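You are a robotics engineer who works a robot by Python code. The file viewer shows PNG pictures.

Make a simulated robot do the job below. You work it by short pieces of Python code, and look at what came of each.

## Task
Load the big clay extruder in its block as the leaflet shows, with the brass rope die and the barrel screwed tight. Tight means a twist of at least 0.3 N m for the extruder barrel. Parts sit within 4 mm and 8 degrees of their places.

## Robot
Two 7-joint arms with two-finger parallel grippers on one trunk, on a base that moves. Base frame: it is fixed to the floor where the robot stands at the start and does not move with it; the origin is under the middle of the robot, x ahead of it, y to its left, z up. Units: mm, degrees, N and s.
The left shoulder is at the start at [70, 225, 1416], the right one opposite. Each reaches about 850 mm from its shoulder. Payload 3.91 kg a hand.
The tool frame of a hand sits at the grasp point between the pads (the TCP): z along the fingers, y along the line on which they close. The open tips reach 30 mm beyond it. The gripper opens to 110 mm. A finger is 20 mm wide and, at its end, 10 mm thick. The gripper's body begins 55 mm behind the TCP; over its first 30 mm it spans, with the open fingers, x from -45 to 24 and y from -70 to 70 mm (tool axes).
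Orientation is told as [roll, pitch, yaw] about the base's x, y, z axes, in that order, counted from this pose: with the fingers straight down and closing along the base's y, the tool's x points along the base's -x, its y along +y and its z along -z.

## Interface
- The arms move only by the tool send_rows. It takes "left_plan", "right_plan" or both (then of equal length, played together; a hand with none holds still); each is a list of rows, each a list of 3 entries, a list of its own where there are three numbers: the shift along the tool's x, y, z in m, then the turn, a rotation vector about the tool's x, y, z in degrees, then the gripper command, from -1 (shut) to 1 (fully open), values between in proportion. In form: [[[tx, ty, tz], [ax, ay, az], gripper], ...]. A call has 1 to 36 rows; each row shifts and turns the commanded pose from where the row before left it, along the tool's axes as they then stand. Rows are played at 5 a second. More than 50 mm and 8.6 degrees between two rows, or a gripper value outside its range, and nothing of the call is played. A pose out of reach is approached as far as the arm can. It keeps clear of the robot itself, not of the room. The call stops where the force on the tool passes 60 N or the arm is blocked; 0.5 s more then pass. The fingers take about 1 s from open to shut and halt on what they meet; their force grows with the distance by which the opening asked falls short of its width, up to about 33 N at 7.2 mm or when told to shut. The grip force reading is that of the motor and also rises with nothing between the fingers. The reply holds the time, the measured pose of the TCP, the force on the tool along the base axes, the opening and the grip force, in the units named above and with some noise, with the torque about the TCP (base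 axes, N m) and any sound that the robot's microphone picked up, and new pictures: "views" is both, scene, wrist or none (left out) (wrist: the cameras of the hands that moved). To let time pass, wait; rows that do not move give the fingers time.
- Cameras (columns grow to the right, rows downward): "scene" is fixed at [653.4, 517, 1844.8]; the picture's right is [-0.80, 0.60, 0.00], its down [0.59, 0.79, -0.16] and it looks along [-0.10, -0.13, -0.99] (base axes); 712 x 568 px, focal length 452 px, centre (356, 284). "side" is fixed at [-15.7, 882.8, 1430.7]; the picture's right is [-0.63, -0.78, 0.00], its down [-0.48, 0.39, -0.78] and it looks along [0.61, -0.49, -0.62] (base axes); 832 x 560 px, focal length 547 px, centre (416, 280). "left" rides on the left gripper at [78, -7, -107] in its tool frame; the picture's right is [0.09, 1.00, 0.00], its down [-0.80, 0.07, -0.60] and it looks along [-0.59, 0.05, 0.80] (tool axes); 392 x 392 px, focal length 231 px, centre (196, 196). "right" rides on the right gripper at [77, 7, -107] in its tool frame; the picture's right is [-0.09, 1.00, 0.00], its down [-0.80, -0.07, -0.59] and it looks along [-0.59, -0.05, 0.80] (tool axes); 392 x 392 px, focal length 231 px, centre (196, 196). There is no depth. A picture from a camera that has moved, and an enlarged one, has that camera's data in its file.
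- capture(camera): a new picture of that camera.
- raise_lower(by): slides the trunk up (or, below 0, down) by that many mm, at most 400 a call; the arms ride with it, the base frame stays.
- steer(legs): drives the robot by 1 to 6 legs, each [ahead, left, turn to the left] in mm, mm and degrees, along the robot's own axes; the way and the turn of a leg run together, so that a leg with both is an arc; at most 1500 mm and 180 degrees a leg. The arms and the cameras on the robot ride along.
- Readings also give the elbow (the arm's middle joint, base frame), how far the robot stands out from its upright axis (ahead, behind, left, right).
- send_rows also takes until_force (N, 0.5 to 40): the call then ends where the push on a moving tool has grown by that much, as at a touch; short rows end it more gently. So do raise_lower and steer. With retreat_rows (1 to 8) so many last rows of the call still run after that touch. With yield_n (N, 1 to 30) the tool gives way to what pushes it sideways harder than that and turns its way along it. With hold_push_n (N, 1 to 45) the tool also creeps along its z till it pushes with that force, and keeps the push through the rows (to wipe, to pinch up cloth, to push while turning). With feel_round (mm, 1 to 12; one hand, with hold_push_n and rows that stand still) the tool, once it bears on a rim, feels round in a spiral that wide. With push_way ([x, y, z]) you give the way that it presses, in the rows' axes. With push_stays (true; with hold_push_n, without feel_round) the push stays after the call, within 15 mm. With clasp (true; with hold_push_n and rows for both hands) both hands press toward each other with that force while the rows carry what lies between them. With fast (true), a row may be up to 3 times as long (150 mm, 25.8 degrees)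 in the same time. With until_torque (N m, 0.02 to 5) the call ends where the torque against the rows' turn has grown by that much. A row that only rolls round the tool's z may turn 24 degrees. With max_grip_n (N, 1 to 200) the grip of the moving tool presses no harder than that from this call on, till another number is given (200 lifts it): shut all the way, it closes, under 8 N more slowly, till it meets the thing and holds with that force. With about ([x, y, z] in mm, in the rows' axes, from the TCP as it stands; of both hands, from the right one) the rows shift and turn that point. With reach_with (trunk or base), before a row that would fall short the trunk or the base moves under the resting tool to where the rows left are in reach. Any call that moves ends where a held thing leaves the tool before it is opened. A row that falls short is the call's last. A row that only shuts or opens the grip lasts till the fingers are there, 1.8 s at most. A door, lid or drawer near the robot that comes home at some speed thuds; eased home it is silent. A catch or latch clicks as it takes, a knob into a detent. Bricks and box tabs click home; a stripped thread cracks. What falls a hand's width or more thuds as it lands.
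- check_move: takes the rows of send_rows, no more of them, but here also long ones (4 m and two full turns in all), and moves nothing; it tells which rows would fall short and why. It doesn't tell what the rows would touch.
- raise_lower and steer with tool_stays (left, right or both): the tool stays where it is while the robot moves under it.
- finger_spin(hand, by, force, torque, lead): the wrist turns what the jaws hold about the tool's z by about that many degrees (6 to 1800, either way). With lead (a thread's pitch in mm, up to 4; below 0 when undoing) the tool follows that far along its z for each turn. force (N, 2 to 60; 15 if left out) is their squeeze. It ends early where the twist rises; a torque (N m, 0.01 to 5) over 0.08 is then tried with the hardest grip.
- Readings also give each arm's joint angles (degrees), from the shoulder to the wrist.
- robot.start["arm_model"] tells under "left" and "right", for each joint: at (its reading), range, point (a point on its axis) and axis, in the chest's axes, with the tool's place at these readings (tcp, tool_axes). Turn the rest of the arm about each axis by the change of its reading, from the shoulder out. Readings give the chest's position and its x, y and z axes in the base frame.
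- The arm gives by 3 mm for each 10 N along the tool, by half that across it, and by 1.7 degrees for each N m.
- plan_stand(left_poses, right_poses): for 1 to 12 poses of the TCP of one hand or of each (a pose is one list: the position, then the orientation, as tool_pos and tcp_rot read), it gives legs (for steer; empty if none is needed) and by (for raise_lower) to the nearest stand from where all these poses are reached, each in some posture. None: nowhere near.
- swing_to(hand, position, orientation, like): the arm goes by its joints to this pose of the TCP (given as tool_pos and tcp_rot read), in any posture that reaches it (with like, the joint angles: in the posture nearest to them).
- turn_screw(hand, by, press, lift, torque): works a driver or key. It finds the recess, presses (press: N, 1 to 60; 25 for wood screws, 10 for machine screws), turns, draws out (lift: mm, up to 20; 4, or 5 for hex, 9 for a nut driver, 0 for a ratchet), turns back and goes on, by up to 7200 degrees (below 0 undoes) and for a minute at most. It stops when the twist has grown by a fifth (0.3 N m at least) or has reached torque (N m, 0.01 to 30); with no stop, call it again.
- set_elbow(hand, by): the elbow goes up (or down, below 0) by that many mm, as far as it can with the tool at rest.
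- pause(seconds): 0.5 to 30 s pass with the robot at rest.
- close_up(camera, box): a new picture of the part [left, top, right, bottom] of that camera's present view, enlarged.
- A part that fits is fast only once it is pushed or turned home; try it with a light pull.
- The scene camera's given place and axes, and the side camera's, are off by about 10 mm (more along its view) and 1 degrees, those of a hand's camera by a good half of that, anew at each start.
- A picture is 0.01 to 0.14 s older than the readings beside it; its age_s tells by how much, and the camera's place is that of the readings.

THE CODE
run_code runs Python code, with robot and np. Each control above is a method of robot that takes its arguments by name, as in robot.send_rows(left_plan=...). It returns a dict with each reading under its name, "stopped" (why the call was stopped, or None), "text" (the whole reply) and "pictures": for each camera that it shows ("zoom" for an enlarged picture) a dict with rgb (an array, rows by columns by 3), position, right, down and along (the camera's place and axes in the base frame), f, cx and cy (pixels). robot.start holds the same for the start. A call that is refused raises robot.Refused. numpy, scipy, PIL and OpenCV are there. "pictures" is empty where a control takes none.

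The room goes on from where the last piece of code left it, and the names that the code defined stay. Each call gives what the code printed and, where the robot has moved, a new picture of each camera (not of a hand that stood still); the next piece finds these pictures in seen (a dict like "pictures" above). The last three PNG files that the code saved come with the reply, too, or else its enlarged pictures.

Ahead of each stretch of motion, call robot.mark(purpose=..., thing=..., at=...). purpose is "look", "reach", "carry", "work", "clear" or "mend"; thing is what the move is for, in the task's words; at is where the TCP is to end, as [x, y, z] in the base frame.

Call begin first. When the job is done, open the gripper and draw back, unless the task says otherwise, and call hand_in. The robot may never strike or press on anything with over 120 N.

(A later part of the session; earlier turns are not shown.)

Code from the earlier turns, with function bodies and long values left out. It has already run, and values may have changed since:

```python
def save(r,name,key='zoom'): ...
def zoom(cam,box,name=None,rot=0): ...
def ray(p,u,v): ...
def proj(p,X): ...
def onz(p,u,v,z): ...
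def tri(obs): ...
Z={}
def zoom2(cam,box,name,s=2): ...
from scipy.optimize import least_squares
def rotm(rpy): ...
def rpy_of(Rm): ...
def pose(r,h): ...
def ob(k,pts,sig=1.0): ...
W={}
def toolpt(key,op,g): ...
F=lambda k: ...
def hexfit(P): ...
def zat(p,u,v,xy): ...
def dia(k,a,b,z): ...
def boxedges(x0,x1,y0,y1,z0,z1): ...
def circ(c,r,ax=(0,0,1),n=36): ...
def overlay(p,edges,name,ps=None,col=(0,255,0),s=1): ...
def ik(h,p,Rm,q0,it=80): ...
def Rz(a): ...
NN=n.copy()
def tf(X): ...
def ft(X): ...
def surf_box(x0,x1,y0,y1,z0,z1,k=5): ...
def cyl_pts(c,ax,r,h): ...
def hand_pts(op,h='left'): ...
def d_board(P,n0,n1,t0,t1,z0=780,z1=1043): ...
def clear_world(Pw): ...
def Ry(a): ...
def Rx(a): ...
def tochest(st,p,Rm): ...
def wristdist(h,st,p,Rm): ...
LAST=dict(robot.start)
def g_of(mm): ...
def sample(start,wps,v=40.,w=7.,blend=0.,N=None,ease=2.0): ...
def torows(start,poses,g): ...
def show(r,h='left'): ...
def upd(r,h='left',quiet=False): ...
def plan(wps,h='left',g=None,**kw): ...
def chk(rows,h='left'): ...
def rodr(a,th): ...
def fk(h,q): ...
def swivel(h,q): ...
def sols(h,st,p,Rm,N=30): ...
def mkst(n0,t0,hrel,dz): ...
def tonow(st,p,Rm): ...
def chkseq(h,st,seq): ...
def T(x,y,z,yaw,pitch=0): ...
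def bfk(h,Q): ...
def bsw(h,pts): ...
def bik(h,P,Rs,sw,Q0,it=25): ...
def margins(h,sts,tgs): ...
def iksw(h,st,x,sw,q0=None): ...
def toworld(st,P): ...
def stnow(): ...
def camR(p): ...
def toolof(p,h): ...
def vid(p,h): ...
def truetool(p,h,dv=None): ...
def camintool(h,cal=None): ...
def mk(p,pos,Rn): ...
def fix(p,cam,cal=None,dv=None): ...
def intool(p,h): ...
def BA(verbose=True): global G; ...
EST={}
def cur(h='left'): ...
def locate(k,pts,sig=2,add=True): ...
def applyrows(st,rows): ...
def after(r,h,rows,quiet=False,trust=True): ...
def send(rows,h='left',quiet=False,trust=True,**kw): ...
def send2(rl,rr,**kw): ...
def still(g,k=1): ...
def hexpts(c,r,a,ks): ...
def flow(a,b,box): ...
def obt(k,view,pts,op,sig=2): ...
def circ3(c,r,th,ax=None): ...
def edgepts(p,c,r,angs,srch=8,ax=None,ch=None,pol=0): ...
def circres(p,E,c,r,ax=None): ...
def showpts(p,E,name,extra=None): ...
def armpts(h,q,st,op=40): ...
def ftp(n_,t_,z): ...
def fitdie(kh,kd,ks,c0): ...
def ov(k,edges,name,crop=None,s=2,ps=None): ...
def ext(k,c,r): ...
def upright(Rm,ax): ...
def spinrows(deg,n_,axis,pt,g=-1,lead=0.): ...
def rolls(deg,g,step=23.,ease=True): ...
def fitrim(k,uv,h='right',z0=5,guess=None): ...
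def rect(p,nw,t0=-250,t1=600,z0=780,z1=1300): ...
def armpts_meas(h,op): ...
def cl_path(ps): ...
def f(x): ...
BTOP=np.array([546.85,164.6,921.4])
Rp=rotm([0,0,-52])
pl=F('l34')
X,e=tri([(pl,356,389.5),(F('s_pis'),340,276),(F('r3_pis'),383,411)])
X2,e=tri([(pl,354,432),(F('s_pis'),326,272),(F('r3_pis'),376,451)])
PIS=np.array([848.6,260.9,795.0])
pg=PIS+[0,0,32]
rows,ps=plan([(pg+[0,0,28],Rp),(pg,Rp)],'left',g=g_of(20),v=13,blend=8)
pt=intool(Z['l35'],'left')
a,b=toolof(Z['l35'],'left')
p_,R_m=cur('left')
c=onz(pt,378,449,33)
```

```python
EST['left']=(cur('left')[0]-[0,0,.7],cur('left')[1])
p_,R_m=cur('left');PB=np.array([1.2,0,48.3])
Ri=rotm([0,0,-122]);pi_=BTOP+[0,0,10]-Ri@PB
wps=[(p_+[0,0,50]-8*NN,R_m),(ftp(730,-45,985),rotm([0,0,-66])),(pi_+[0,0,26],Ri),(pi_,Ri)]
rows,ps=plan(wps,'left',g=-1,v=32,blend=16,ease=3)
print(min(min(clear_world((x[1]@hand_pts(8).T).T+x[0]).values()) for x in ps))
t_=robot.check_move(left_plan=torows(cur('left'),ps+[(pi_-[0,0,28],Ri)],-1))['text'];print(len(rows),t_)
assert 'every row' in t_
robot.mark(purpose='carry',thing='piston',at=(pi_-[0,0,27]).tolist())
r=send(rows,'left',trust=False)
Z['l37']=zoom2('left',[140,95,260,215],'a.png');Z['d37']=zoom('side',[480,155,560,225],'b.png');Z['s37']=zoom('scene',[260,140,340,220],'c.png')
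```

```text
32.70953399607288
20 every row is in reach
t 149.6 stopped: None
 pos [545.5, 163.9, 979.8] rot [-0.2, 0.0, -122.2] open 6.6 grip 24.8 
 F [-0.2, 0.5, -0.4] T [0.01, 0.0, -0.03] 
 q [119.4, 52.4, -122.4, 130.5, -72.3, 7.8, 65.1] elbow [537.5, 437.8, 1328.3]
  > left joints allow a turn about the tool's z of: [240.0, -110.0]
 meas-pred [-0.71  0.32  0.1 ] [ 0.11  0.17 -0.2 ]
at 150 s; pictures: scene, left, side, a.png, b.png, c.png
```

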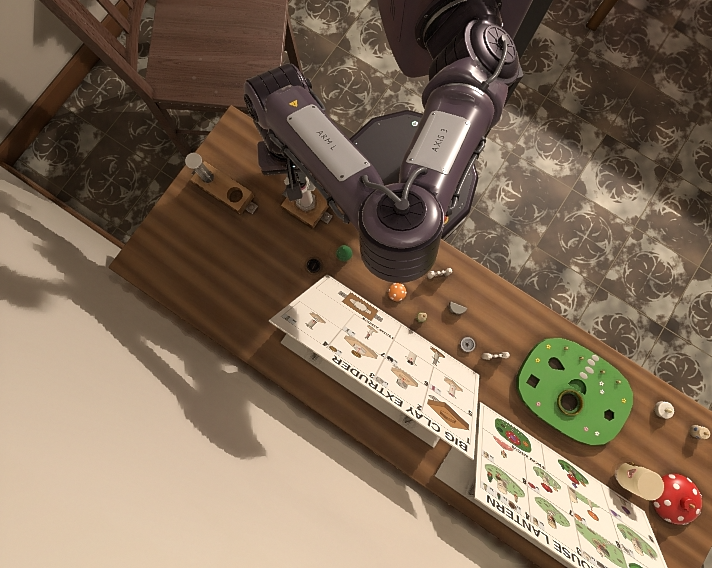

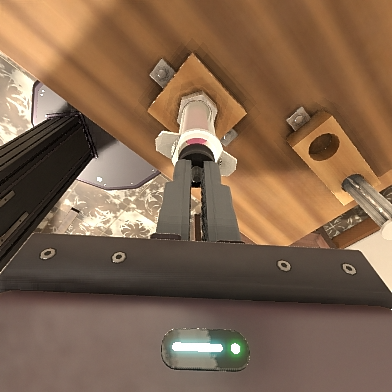

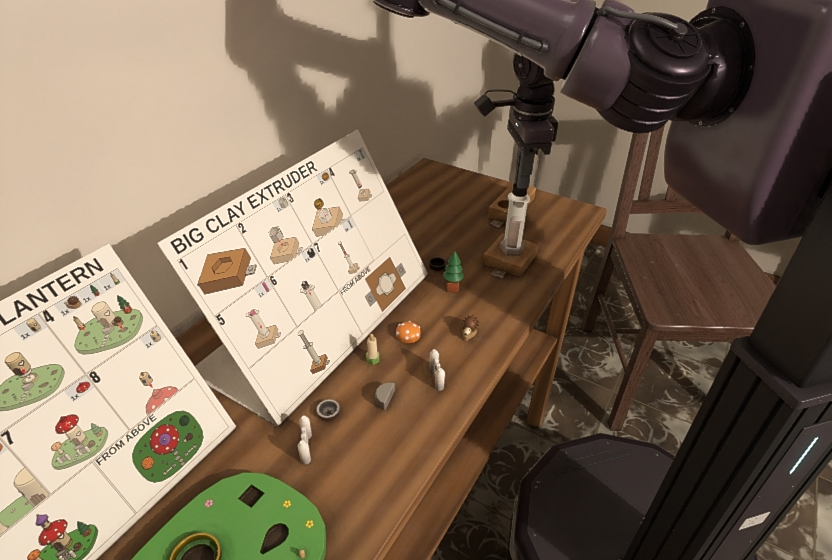

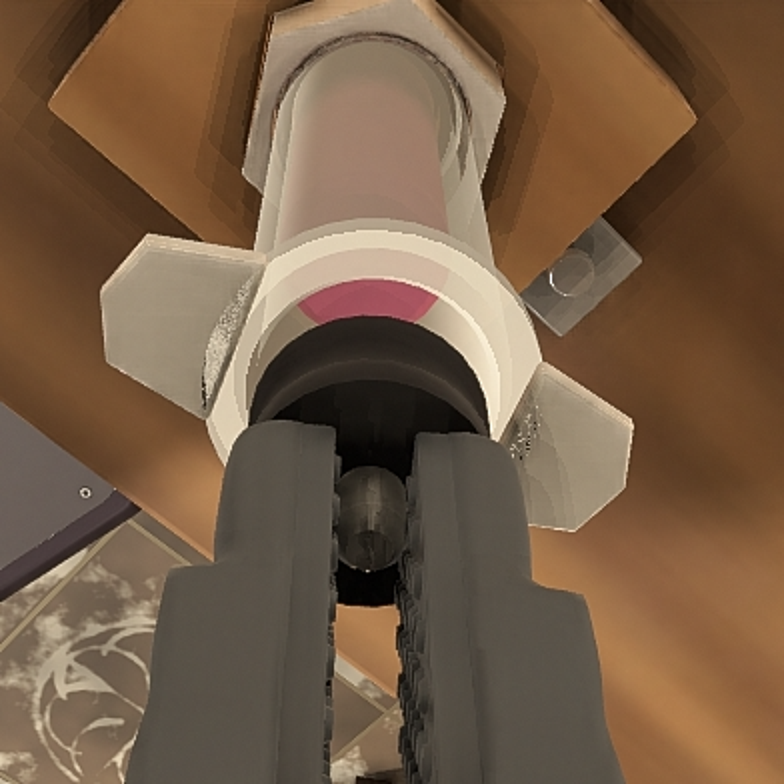

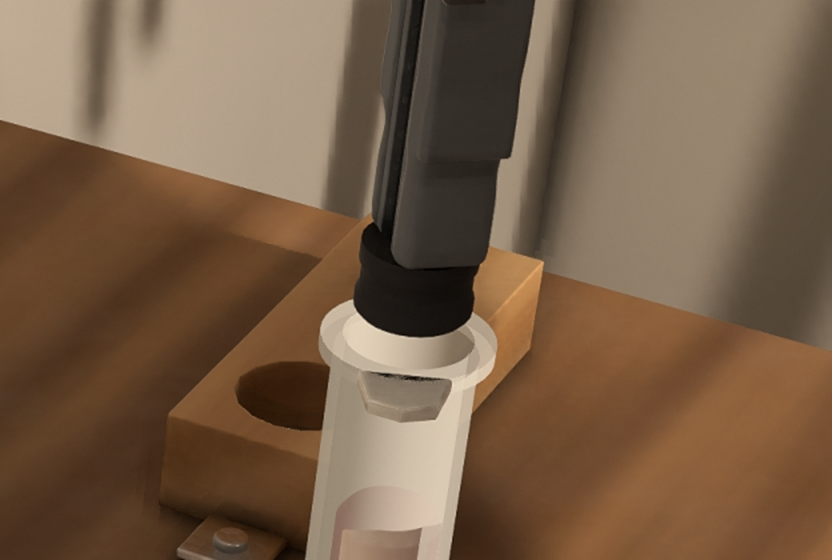

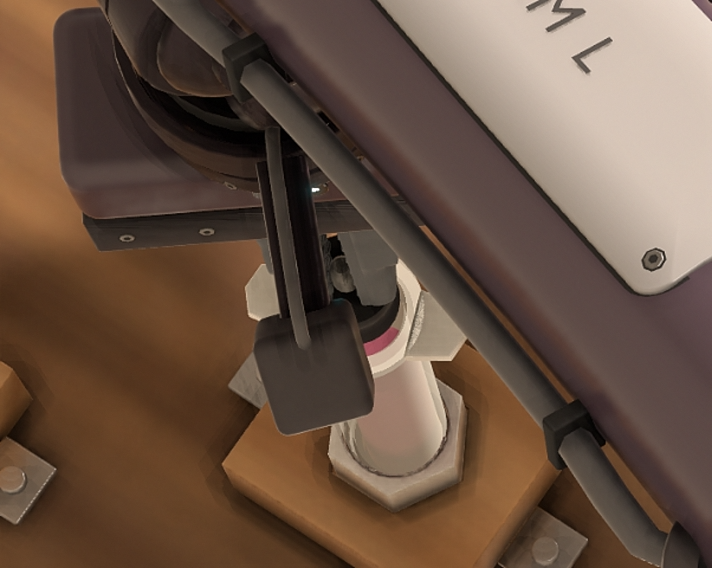

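```python
locate('l37',dict(B=(48,104),D=(697,119),bm=(571,273)),add=False)
def fitc(views,c0,r0,fixz=None,fixr=False):
    x=np.array([*c0,r0],float)
    for it in range(3):
        Es=[(F(k),edgepts(F(k),x[:3],x[3],a,sr,pol=pol),w) for k,a,sr,pol,w in views]
        fs=lambda y:np.concatenate([circres(p,E,y[:3],y[3])*w for p,E,w in Es]+[[(y[2]-fixz)*5] if fixz else []]+[[(y[3]-r0)*(20 if fixr else .5)]])
        s=least_squares(fs,x,loss='soft_l1');x=s.x
    print(x,np.abs(s.fun).mean().round(2),[len(E) for _,E,_ in Es]);return x,Es
bm_,E1=fitc([('l37',58+np.arange(-85,86,5.),6,0,.6),('d37',128+np.arange(-95,96,5.),5,0,1)],BTOP,14.9)
pb_,E2=fitc([('l37',58+np.arange(-65,66,5.),9,1,.6),('d37',128+np.arange(-80,81,5.),7,1,1)],[546.0,164.3,931.5],14.0)
print('off',pb_[:3]-bm_[:3])
showpts(F('l37'),np.r_[E1[0][1],E2[0][1]],'a.png');showpts(F('d37'),np.r_[E1[1][1],E2[1][1]],'b.png')
```

```text
dv [ 0.38  0.6  -0.17  0.03 -0.03 -0.03] rms 0.7041182975883091 tool [546.19 163.61 979.85] [  -0.16    0.16 -122.05]
[546.94 164.3  922.27  14.88] 0.87 [23, 33]
[546.73 164.63 929.7   12.64] 0.91 [27, 33]
off [-0.21  0.33  7.43]
at 150 s; pictures: a.png, b.png
```

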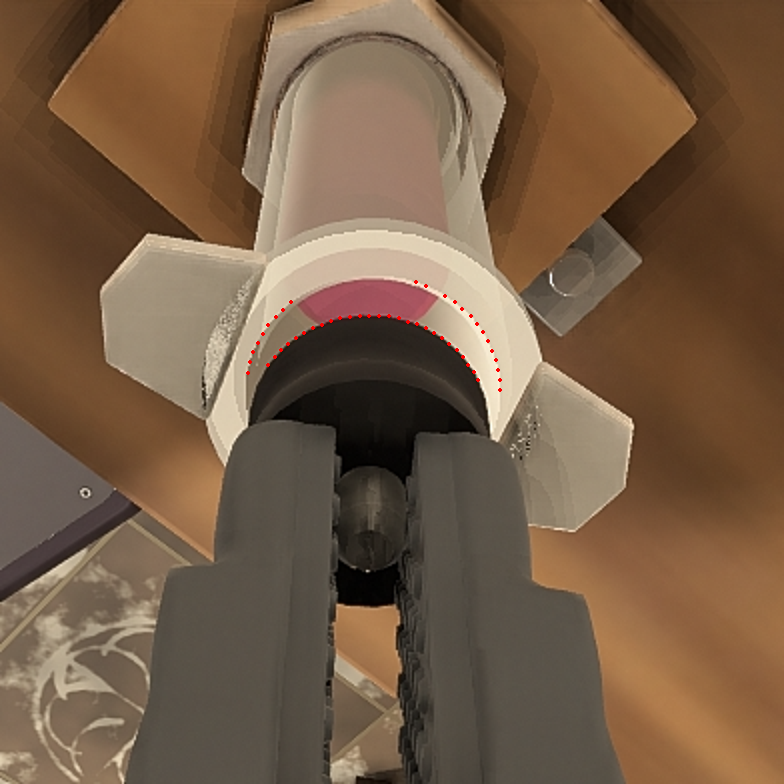

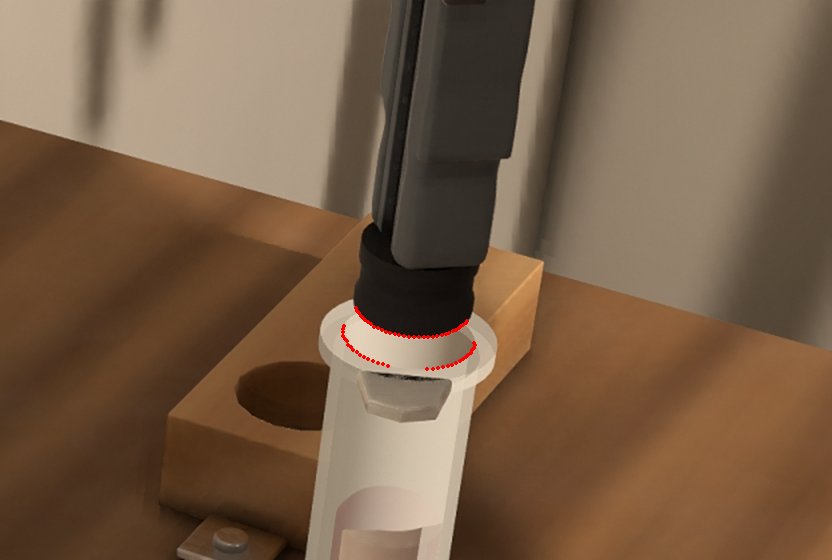

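```python
p_,R_m=cur('left');d=np.array([0.2,-0.3,0])
rows,ps=plan([(p_+d-[0,0,3],R_m),(p_+d-[0,0,26],R_m)],'left',g=-1,v=3.5,ease=1)
robot.mark(purpose='carry',thing='piston',at=(p_+d-[0,0,26]).tolist())
r=send(rows,'left',until_force=4,trust=False)
Z['l38']=zoom2('left',[140,95,260,215],'a.png');Z['d38']=zoom('side',[470,165,560,255],'b.png')
```

```text
t 152.1 stopped: stopped in row 9 (left hand): the force on the tool changed by as much as was asked; the commanded pose now lies on the row's line, as far along as the tool got
 pos [546.8, 164.0, 955.0] rot [-0.2, 0.0, -122.2] open 6.6 grip 25.2 
 F [-0.5, -0.8, 2.2] T [0.0, -0.01, -0.02] 
 q [115.5, 51.6, -123.9, 129.2, -70.0, 3.7, 64.3] elbow [540.3, 433.3, 1316.0]
  > left joints allow a turn about the tool's z of: [240.0, -110.0]
  > stopped in row 9 (left hand): the force on the tool changed by as much as was asked; the commanded pose now lies on the row's line, as far along as the tool got
 meas-pred [0.41 0.69 1.15] [-0.11  0.12 -0.15]
at 152 s; pictures: scene, left, side, a.png, b.png
```

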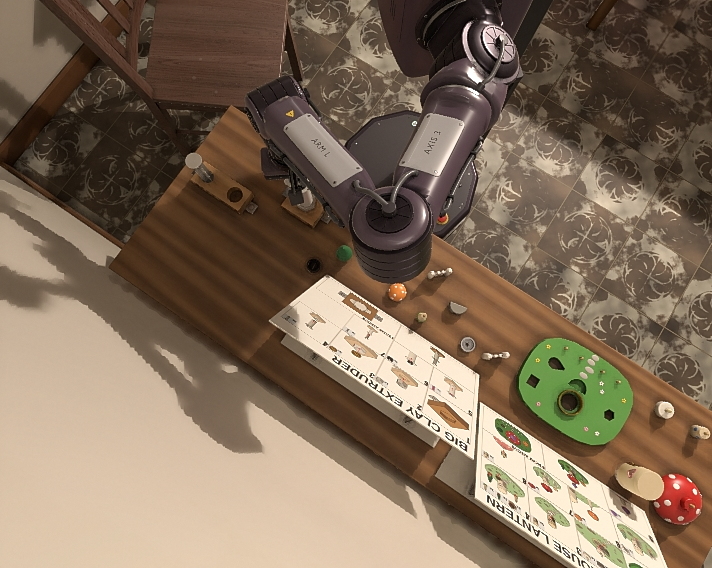

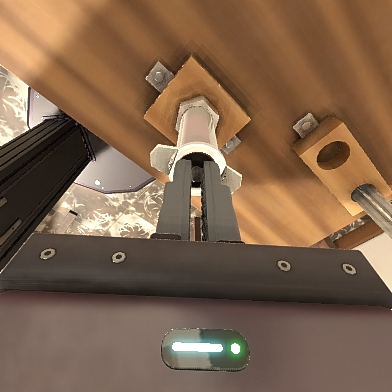

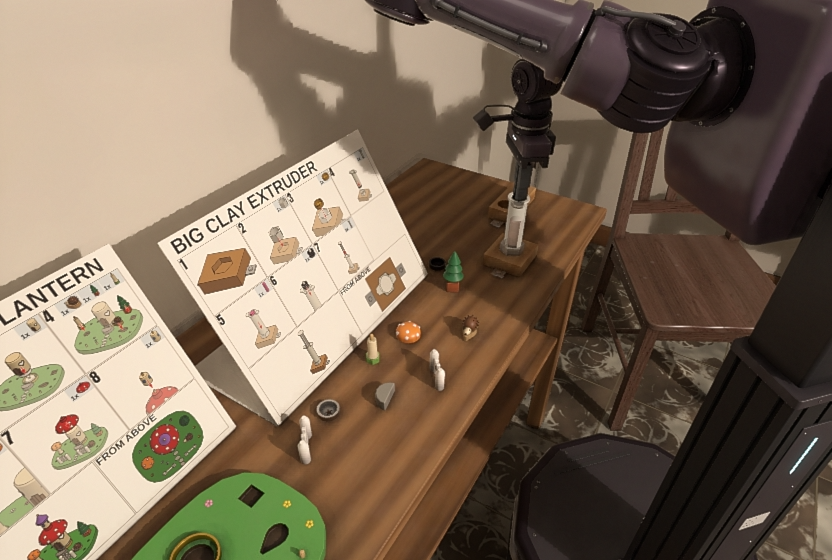

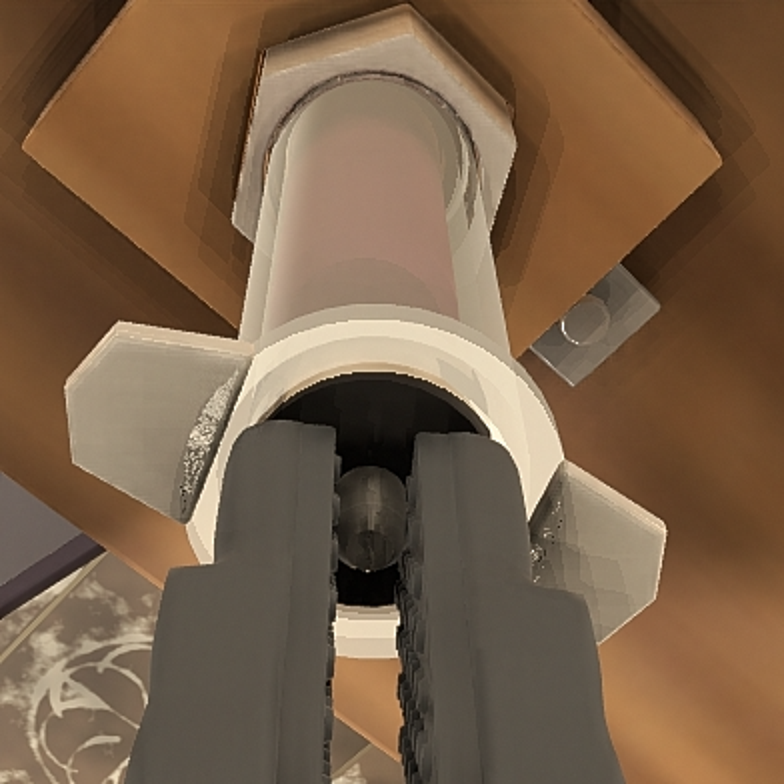

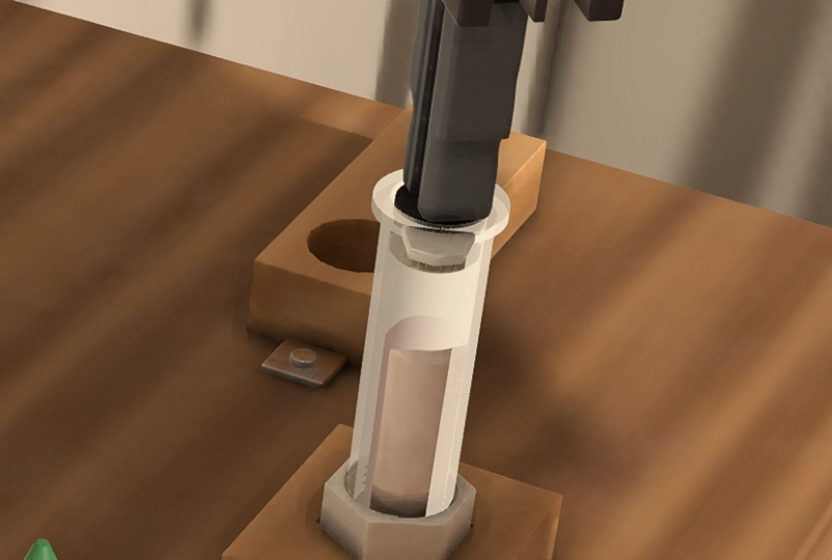

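```python
robot.mark(purpose='clear',thing='piston',at=(cur('left')[0]+[0,0,1.5]).tolist())
r=send([[[0,0,-0.0015],[0,0,0],-1.]]+still(g_of(30)),'left',trust=False)
Z['l39']=zoom2('left',[140,95,260,215],'a.png');Z['d39']=zoom('side',[470,165,560,255],'b.png')
```

```text
t 153.7 stopped: None
 pos [546.1, 163.4, 955.6] rot [-0.3, 0.1, -122.2] open 30.0 grip 0.0 
 F [1.0, 0.6, 0.2] T [-0.02, -0.01, 0.05] 
 q [115.6, 51.7, -123.7, 129.4, -70.2, 3.9, 64.4] elbow [540.3, 433.3, 1316.0]
  > left joints allow a turn about the tool's z of: [240.0, -110.0]
 meas-pred [-0.7 -0.6 -0.9] [0.14 0.03 0.  ]
at 154 s; pictures: scene, left, side, a.png, b.png
```

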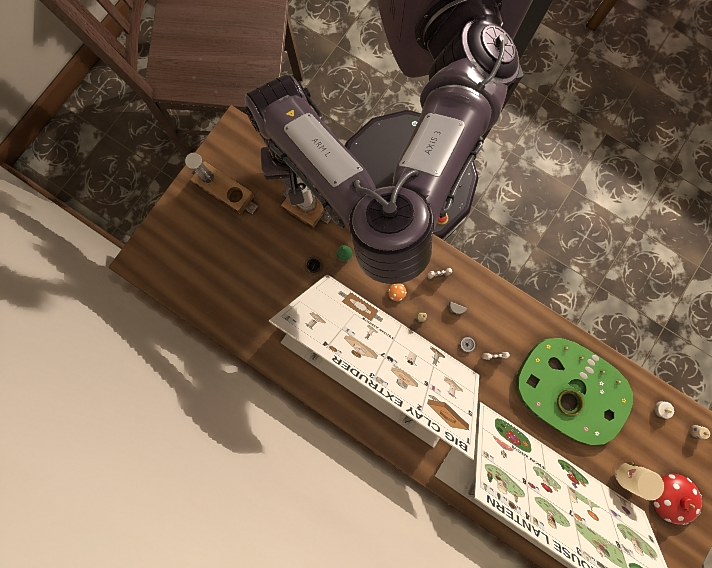

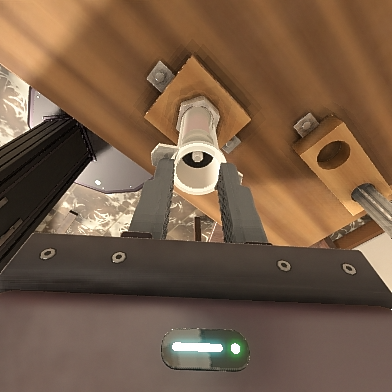

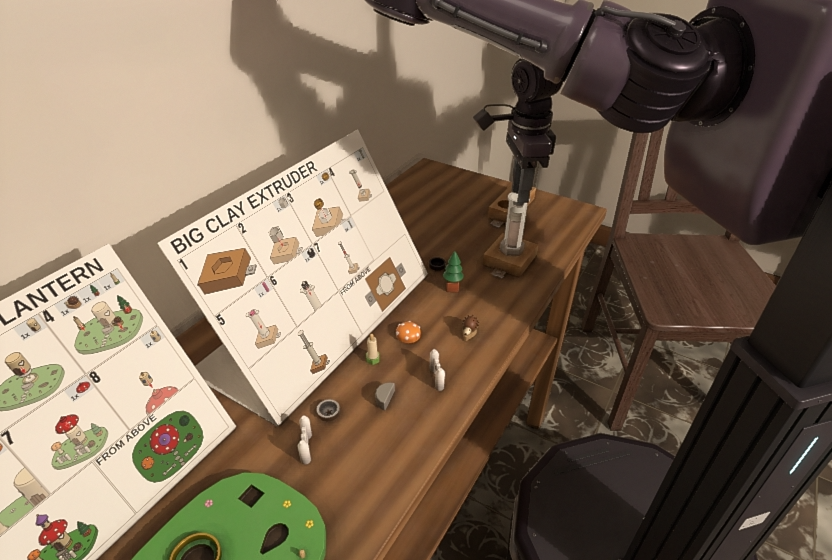

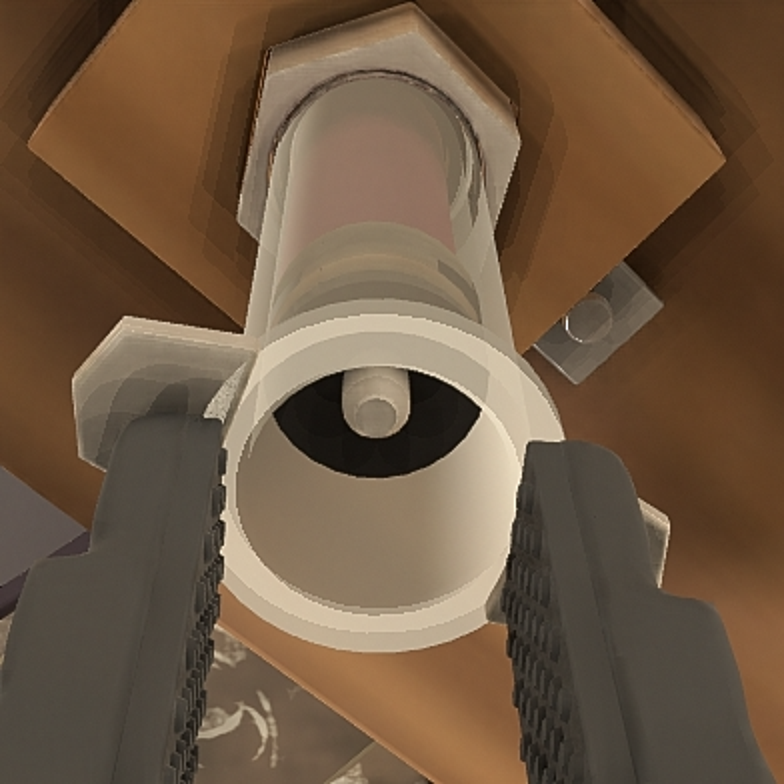

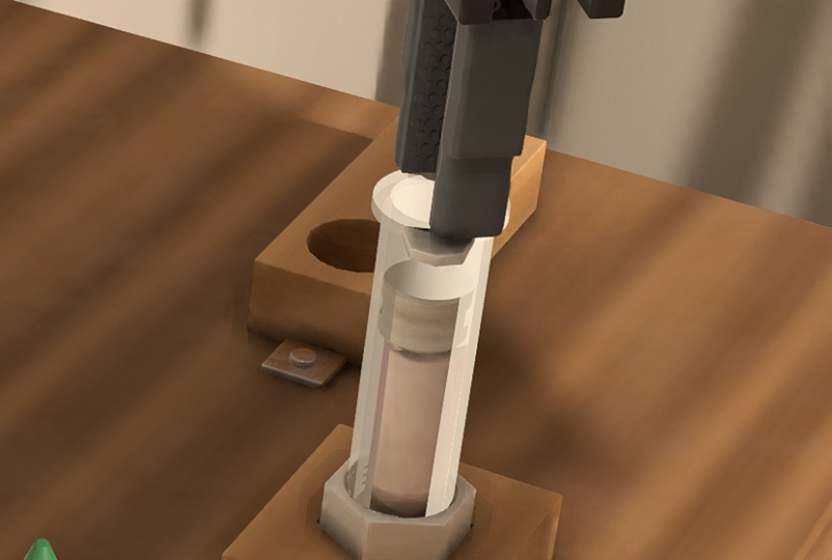

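```python
locate('l39',dict(B=(28,146),D=(726,159),bm=(588,318)),add=False)
print('pin top',onz(F('l39'),376,413,903.5))
PLU=W['plu'].copy();p_,R_m=cur('left');Rq=rotm([0,0,-160.6]);hov=PLU+[0,0,48]
rows,ps=plan([(p_+[0,0,28],R_m),(hov+[0,0,28],Rq),(hov,Rq)],'left',g=g_of(54),v=30,blend=16,ease=2.5)
t_=robot.check_move(left_plan=torows(cur('left'),ps+[(hov-[0,0,42],Rq),(hov+[0,0,30],Rq),(np.array([660,20,1062.]),Rq),(np.array([547,164,1062.]),Rq),(np.array([547,164,1010.]),Rq)],g_of(54)))['text'];print(len(rows),t_)
assert 'every row' in t_
robot.mark(purpose='reach',thing='plunger',at=(PLU+[0,0,6]).tolist())
r=send(rows,'left',trust=False)
Z['l40']=zoom2('left',[130,70,270,210],'a.png');Z['d40']=zoom('side',[470,110,580,230],'b.png')
```

```text
dv [-0.07  0.59  0.07  0.02 -0.01 -0.05] rms 1.186912265747254 tool [545.71 164.33 955.58] [  -0.14    0.07 -122.18]
pin top [546.59 164.58 903.5 ]
13 every row is in reach
t 157.4 stopped: None
 pos [698.1, -27.0, 949.4] rot [-0.1, 0.2, -160.3] open 53.8 grip 0.0 
 F [0.2, -0.7, 0.2] T [-0.03, 0.02, 0.05] 
 q [106.0, 10.0, -125.3, 70.7, -63.9, 24.8, 14.1] elbow [565.9, 219.8, 1314.6]
  > left joints allow a turn about the tool's z of: [200.0, -170.0]
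 meas-pred [-0.85 -1.4   0.74] [ 0.16 -0.16  0.3 ]
at 157 s; pictures: scene, left, side, a.png, b.png
```

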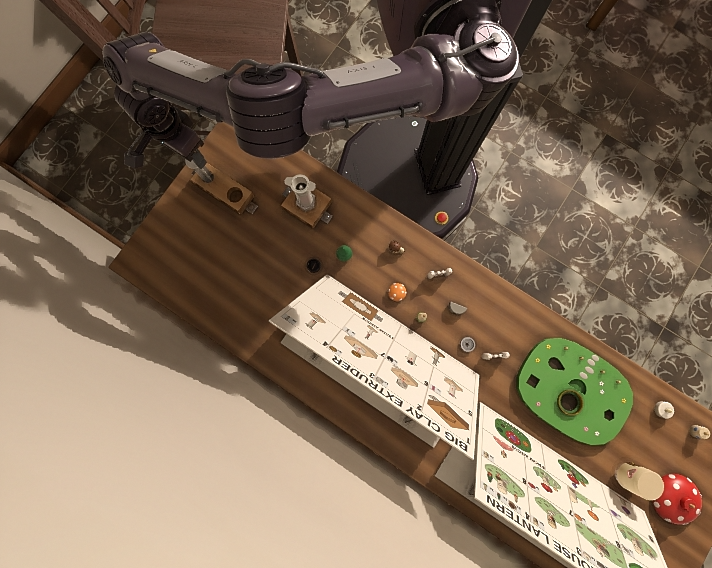

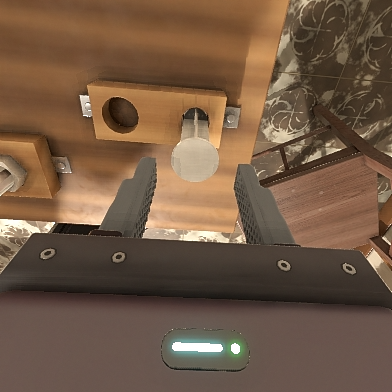

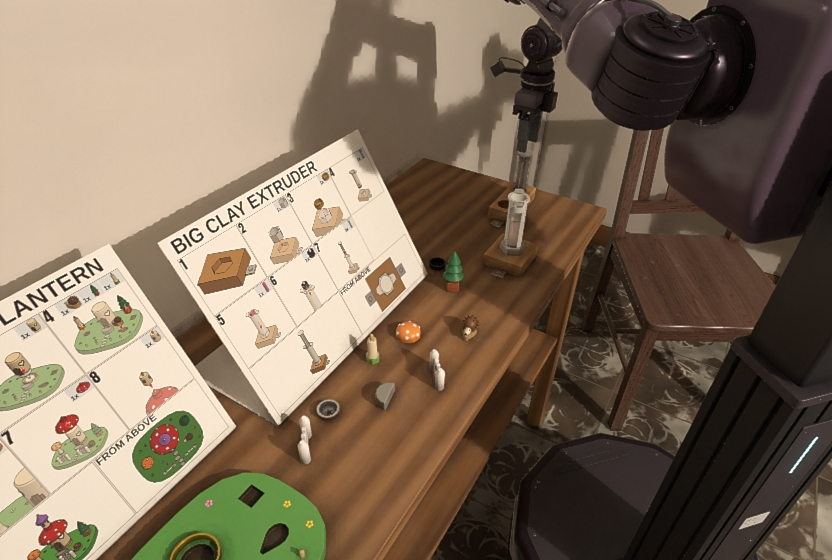

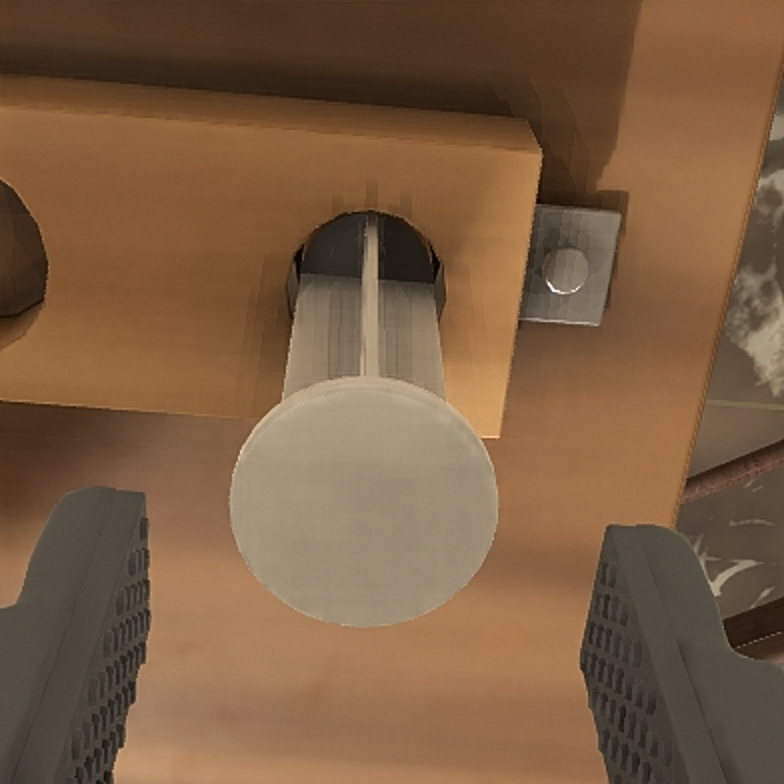

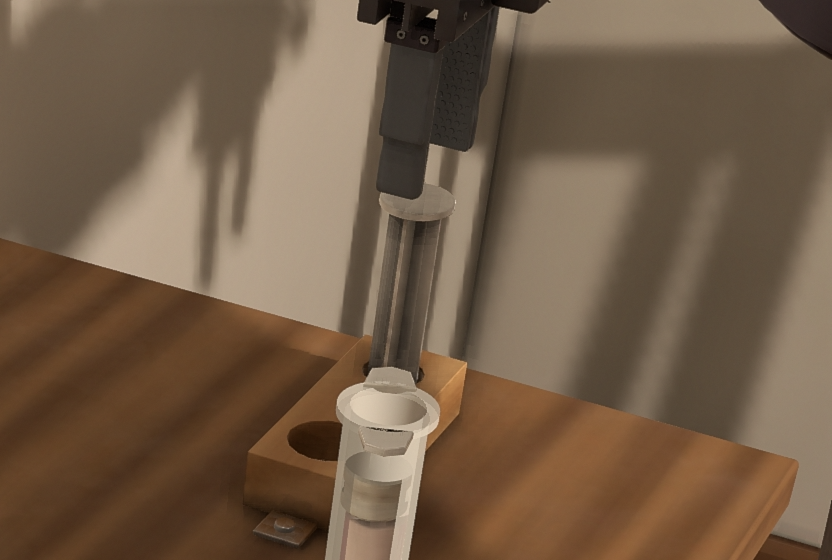

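```python
a,b=toolof(Z['l40'],'left');EST['left']=(a,b)
c,e=tri([(F('l40'),364,511),(F('d40'),417.5,199.5)]);print(c,e,onz(F('l40'),364,511,901),a)
PLU=onz(F('l40'),364,511,901);pg=PLU+[0,0,8]
rows,ps=plan([(pg,Rq)],'left',g=g_of(48),v=12)
robot.mark(purpose='reach',thing='plunger',at=pg.tolist())
r=send(rows+still(-1),'left',max_grip_n=200)
Z['l41']=zoom2('left',[130,90,270,230],'a.png');Z['d41']=zoom('side',[470,110,580,230],'b.png')
```

```text
[698.47 -25.54 900.7 ] [np.float64(0.6512130458945042), np.float64(0.6512130458943406)] [698.11 -25.99 901.  ] [698.55 -27.14 949.55]
t 160.0 stopped: None
 pos [698.5, -24.7, 909.0] rot [-0.2, -0.3, -160.7] open 34.5 grip 33.5 
 F [-0.3, -0.7, 1.3] T [0.0, 0.03, 0.01] 
 q [101.3, 9.3, -126.5, 68.1, -61.1, 22.8, 13.1] elbow [568.9, 217.1, 1289.4]
  > left joints allow a turn about the tool's z of: [200.0, -170.0]
 meas-pred [0.39 1.29 0.  ] [ 0.09  0.35 -0.1 ]
at 160 s; pictures: scene, left, side, a.png, b.png
```

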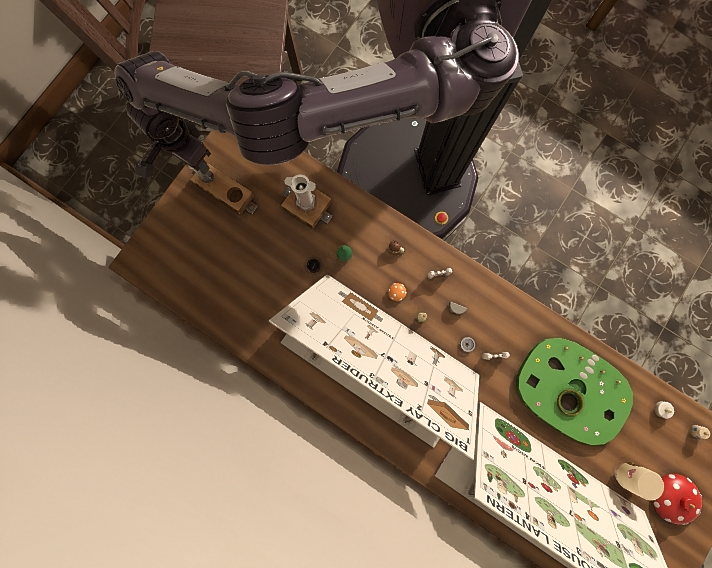

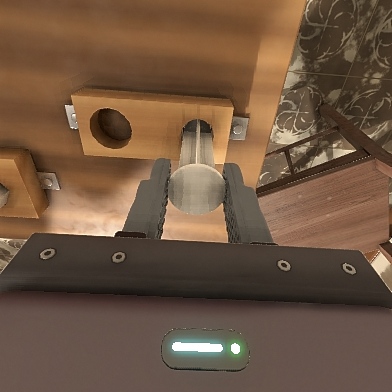

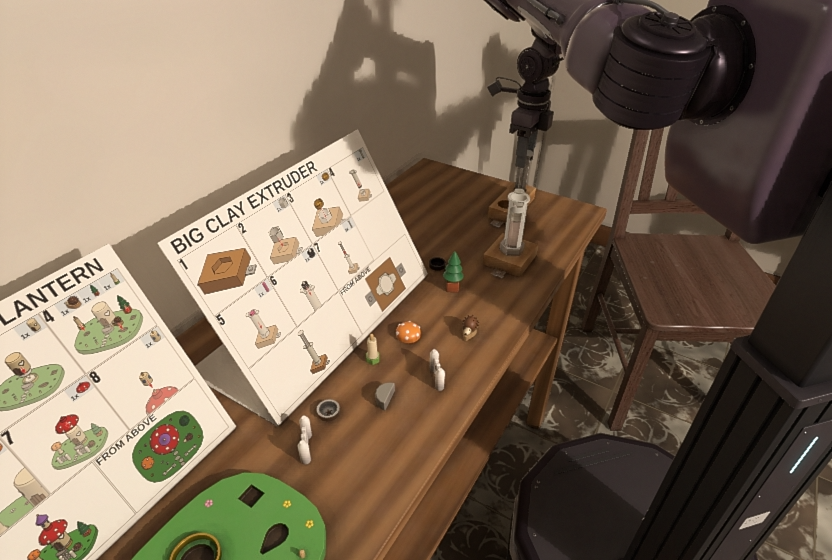

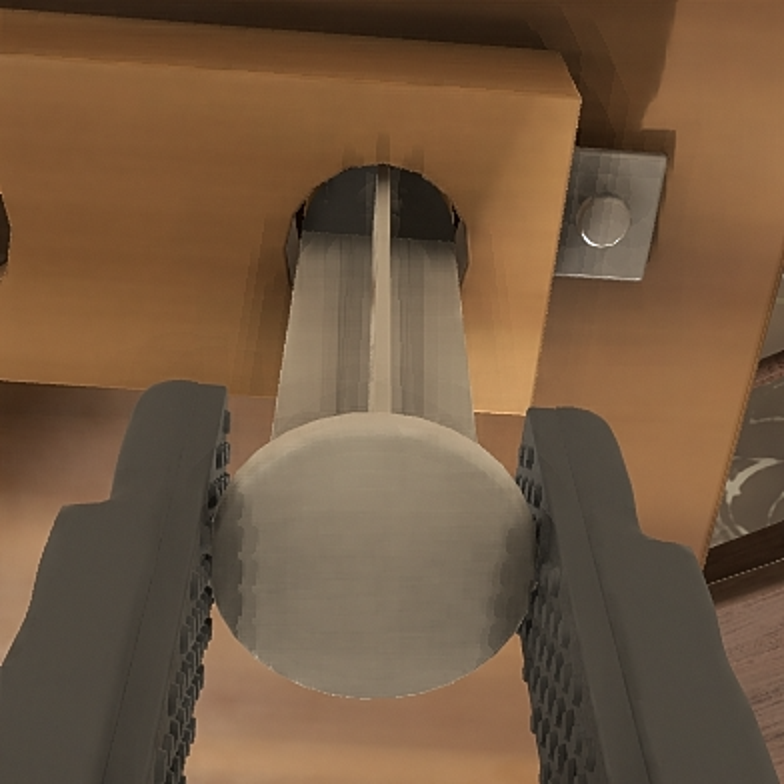

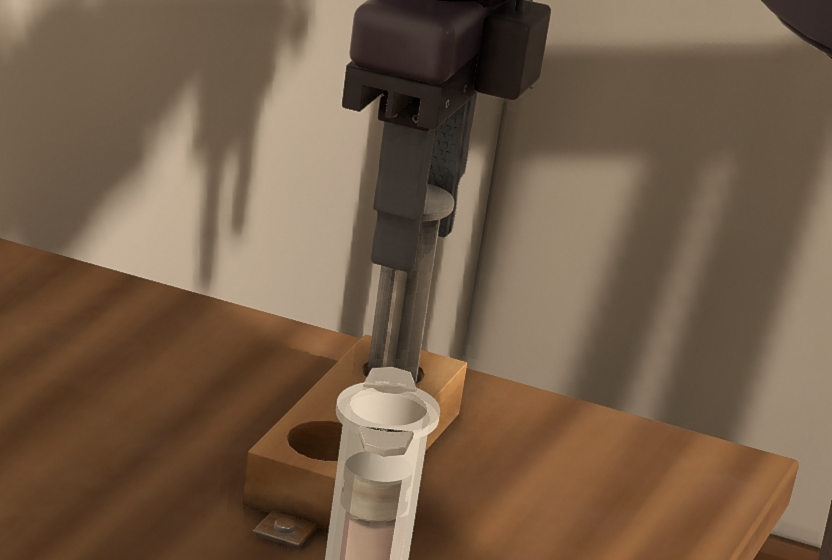

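```python
p_,R_m=cur('left');ph=np.array([546.9,164.4,922+124+10.])
wps=[(p_+[0,0,60],R_m),(np.array([655,28,1068.]),Rq),(ph+[0,0,18],Rq),(ph,Rq)]
rows,ps=plan(wps,'left',g=-1,v=26,blend=14,ease=3)
t_=robot.check_move(left_plan=rows)['text'];print(len(rows),t_);print(np.array([x[0] for x in ps]))
assert 'every row' in t_
robot.mark(purpose='carry',thing='plunger',at=(ph-[0,0,40]).tolist())
r=send(rows,'left',trust=False)
Z['l42']=zoom2('left',[140,70,260,190],'a.png');Z['d42']=zoom('side',[470,120,580,230],'b.png');Z['s42']=zoom('scene',[255,130,345,220],'c.png')
```

```text
18 every row is in reach
[[ 698.25  -25.54  913.14]
 [ 698.25  -25.54  925.57]
 [ 698.25  -25.54  946.27]
 [ 696.6   -23.5   970.3 ]
 [ 688.57  -13.56  991.14]
 [ 679.66   -2.53 1011.54]
 [ 670.75    8.5  1031.95]
 [ 661.84   19.54 1052.35]
 [ 651.1    32.93 1067.28]
 [ 635.98   51.99 1069.06]
 [ 620.56   71.46 1069.91]
 [ 605.14   90.92 1070.77]
 [ 589.71  110.38 1071.62]
 [ 574.29  129.84 1072.48]
 [ 558.86  149.31 1073.34]
 [ 548.62  162.23 1069.7 ]
 [ 546.9   164.4  1060.14]
 [ 546.9   164.4  1056.  ]]
t 163.9 stopped: None
 pos [548.9, 167.0, 1055.1] rot [-0.1, -0.2, -160.7] open 34.5 grip 33.3 
 F [0.3, 0.2, -0.2] T [0.02, 0.01, 0.01] 
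 q [136.4, 52.0, -124.5, 131.9, -74.9, 22.5, 26.5] elbow [503.5, 450.3, 1379.1]
  > left joints allow a turn about the tool's z of: [200.0, -140.0]
 meas-pred [ 2.   2.6 -0.9] [ 0.03  0.22 -0.1 ]
at 164 s; pictures: scene, left, side, a.png, b.png, c.png
```

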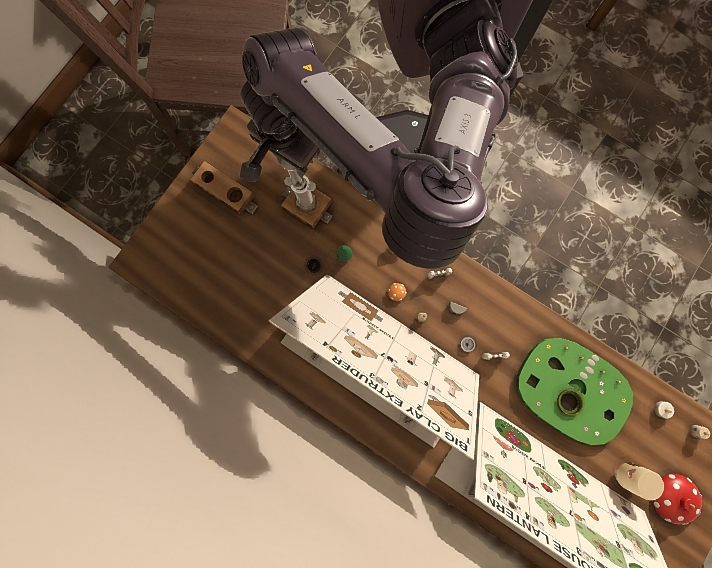

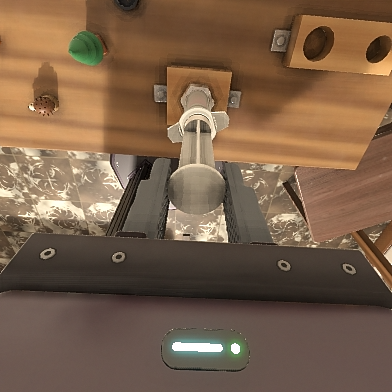

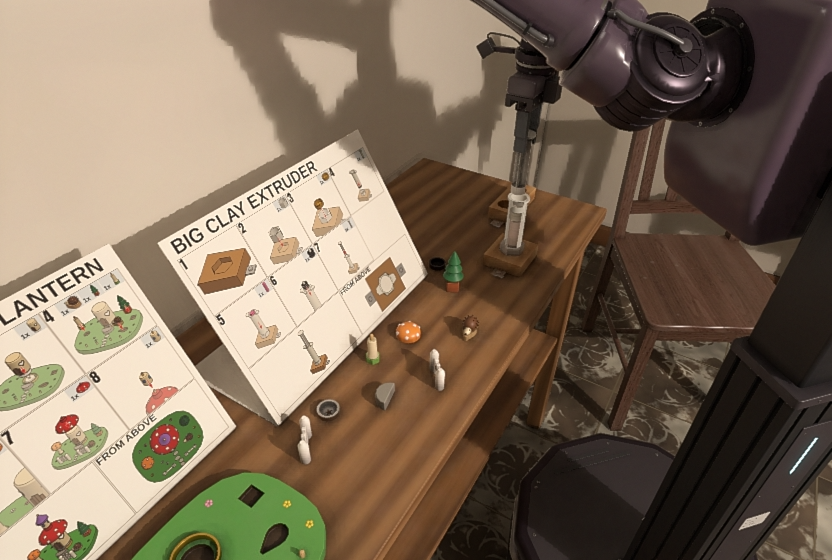

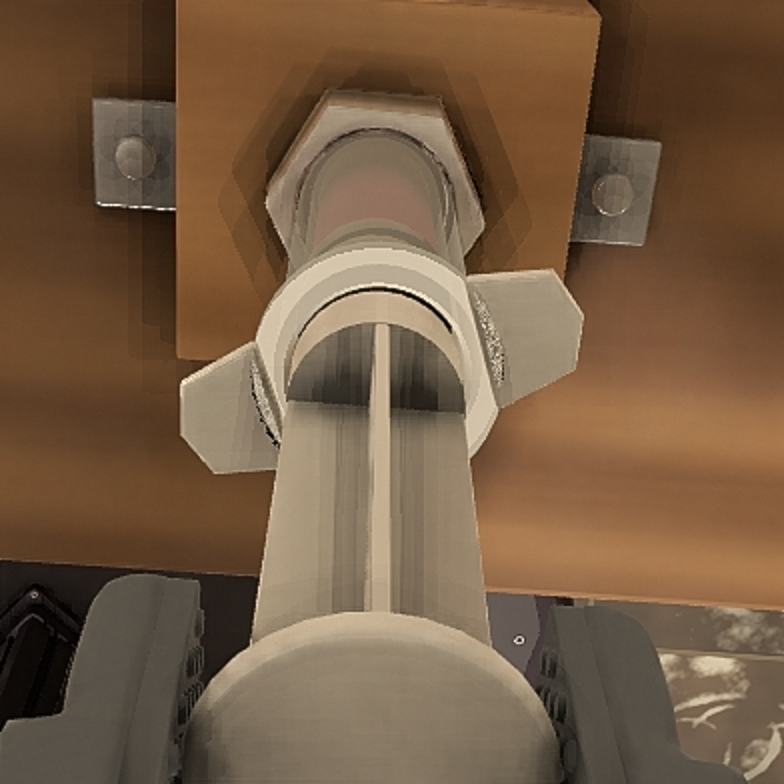

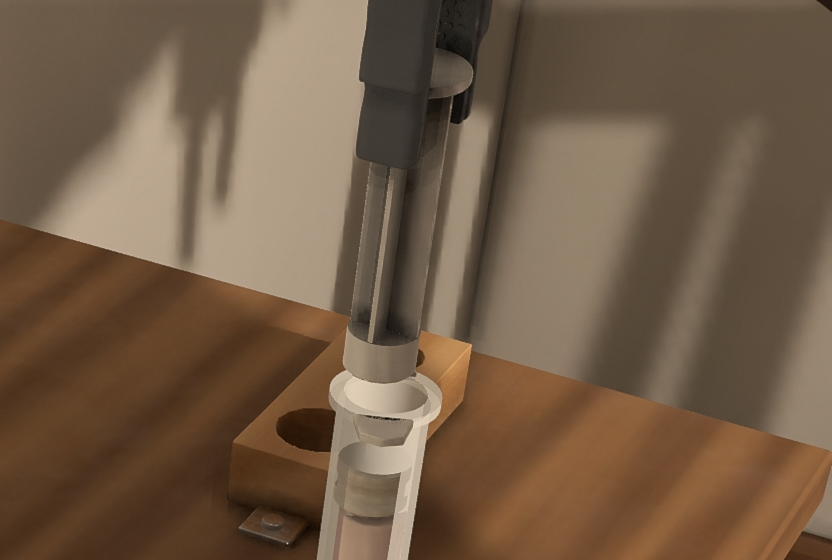

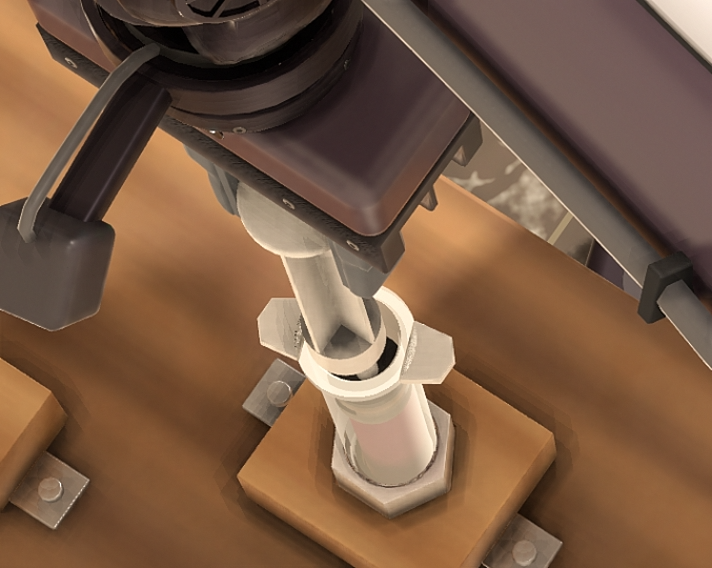

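```python
locate('l42',dict(B=(178,356),D=(601,15),bp=(135,158),bm=(611,195)),add=False)
def f(x):
    c=x[:3];r_=x[3];d=ext('d42',c,r_);s_=ext('s42',c,r_);h=ext('l42',c,r_);h2=ext('l42',c+[0,0,14],r_);d2=ext('d42',c+[0,0,x[4]],r_)
    return [d[0]-342.5,d[1]-415.5,d[3]-383,s_[1]-386,s_[3]-375,(h[2]-291)/2,(h2[0]-287)/2,(h2[1]-464)/2,d2[3]-344]
s=least_squares(f,[548,166,931,13.6,14]);print(s.x,s.fun);pf=s.x[:3]
p_,R_m=cur('left');pt=intool(Z['l41'],'left');PT=onz(pt,374,561,8);PF=R_m.T@(pf-p_);print('top in tool',PT,'foot in tool',PF)
bm2,e=tri([(F('d42'),385,397),(F('s42'),355.5,340)]);print('mouth',bm2,e)
E=circ(pf,s.x[3])+circ(bm_[:3],14.9)
ov('d42',E,'b.png',(300,290,480,460),4);ov('s42',E,'c.png',(260,260,460,430),4)
```

```text
dv [ 0.18 -0.02  0.47 -0.01 -0.02 -0.01] rms 1.5619497395658537 tool [ 548.66  166.63 1053.21] [  -0.05    0.06 -160.79]
[550.07 166.45 933.07  12.94  15.78] [ 1.59  0.22 -0.1  -0.48 -0.05 -1.16 -0.67 -0.24  0.  ]
top in tool [0.94 0.05 8.  ] foot in tool [  1.14   0.73 120.14]
mouth [546.89 164.47 920.7 ] [np.float64(0.2589740365304604), np.float64(0.2589740365306513)]
at 164 s; pictures: b.png, c.png
```

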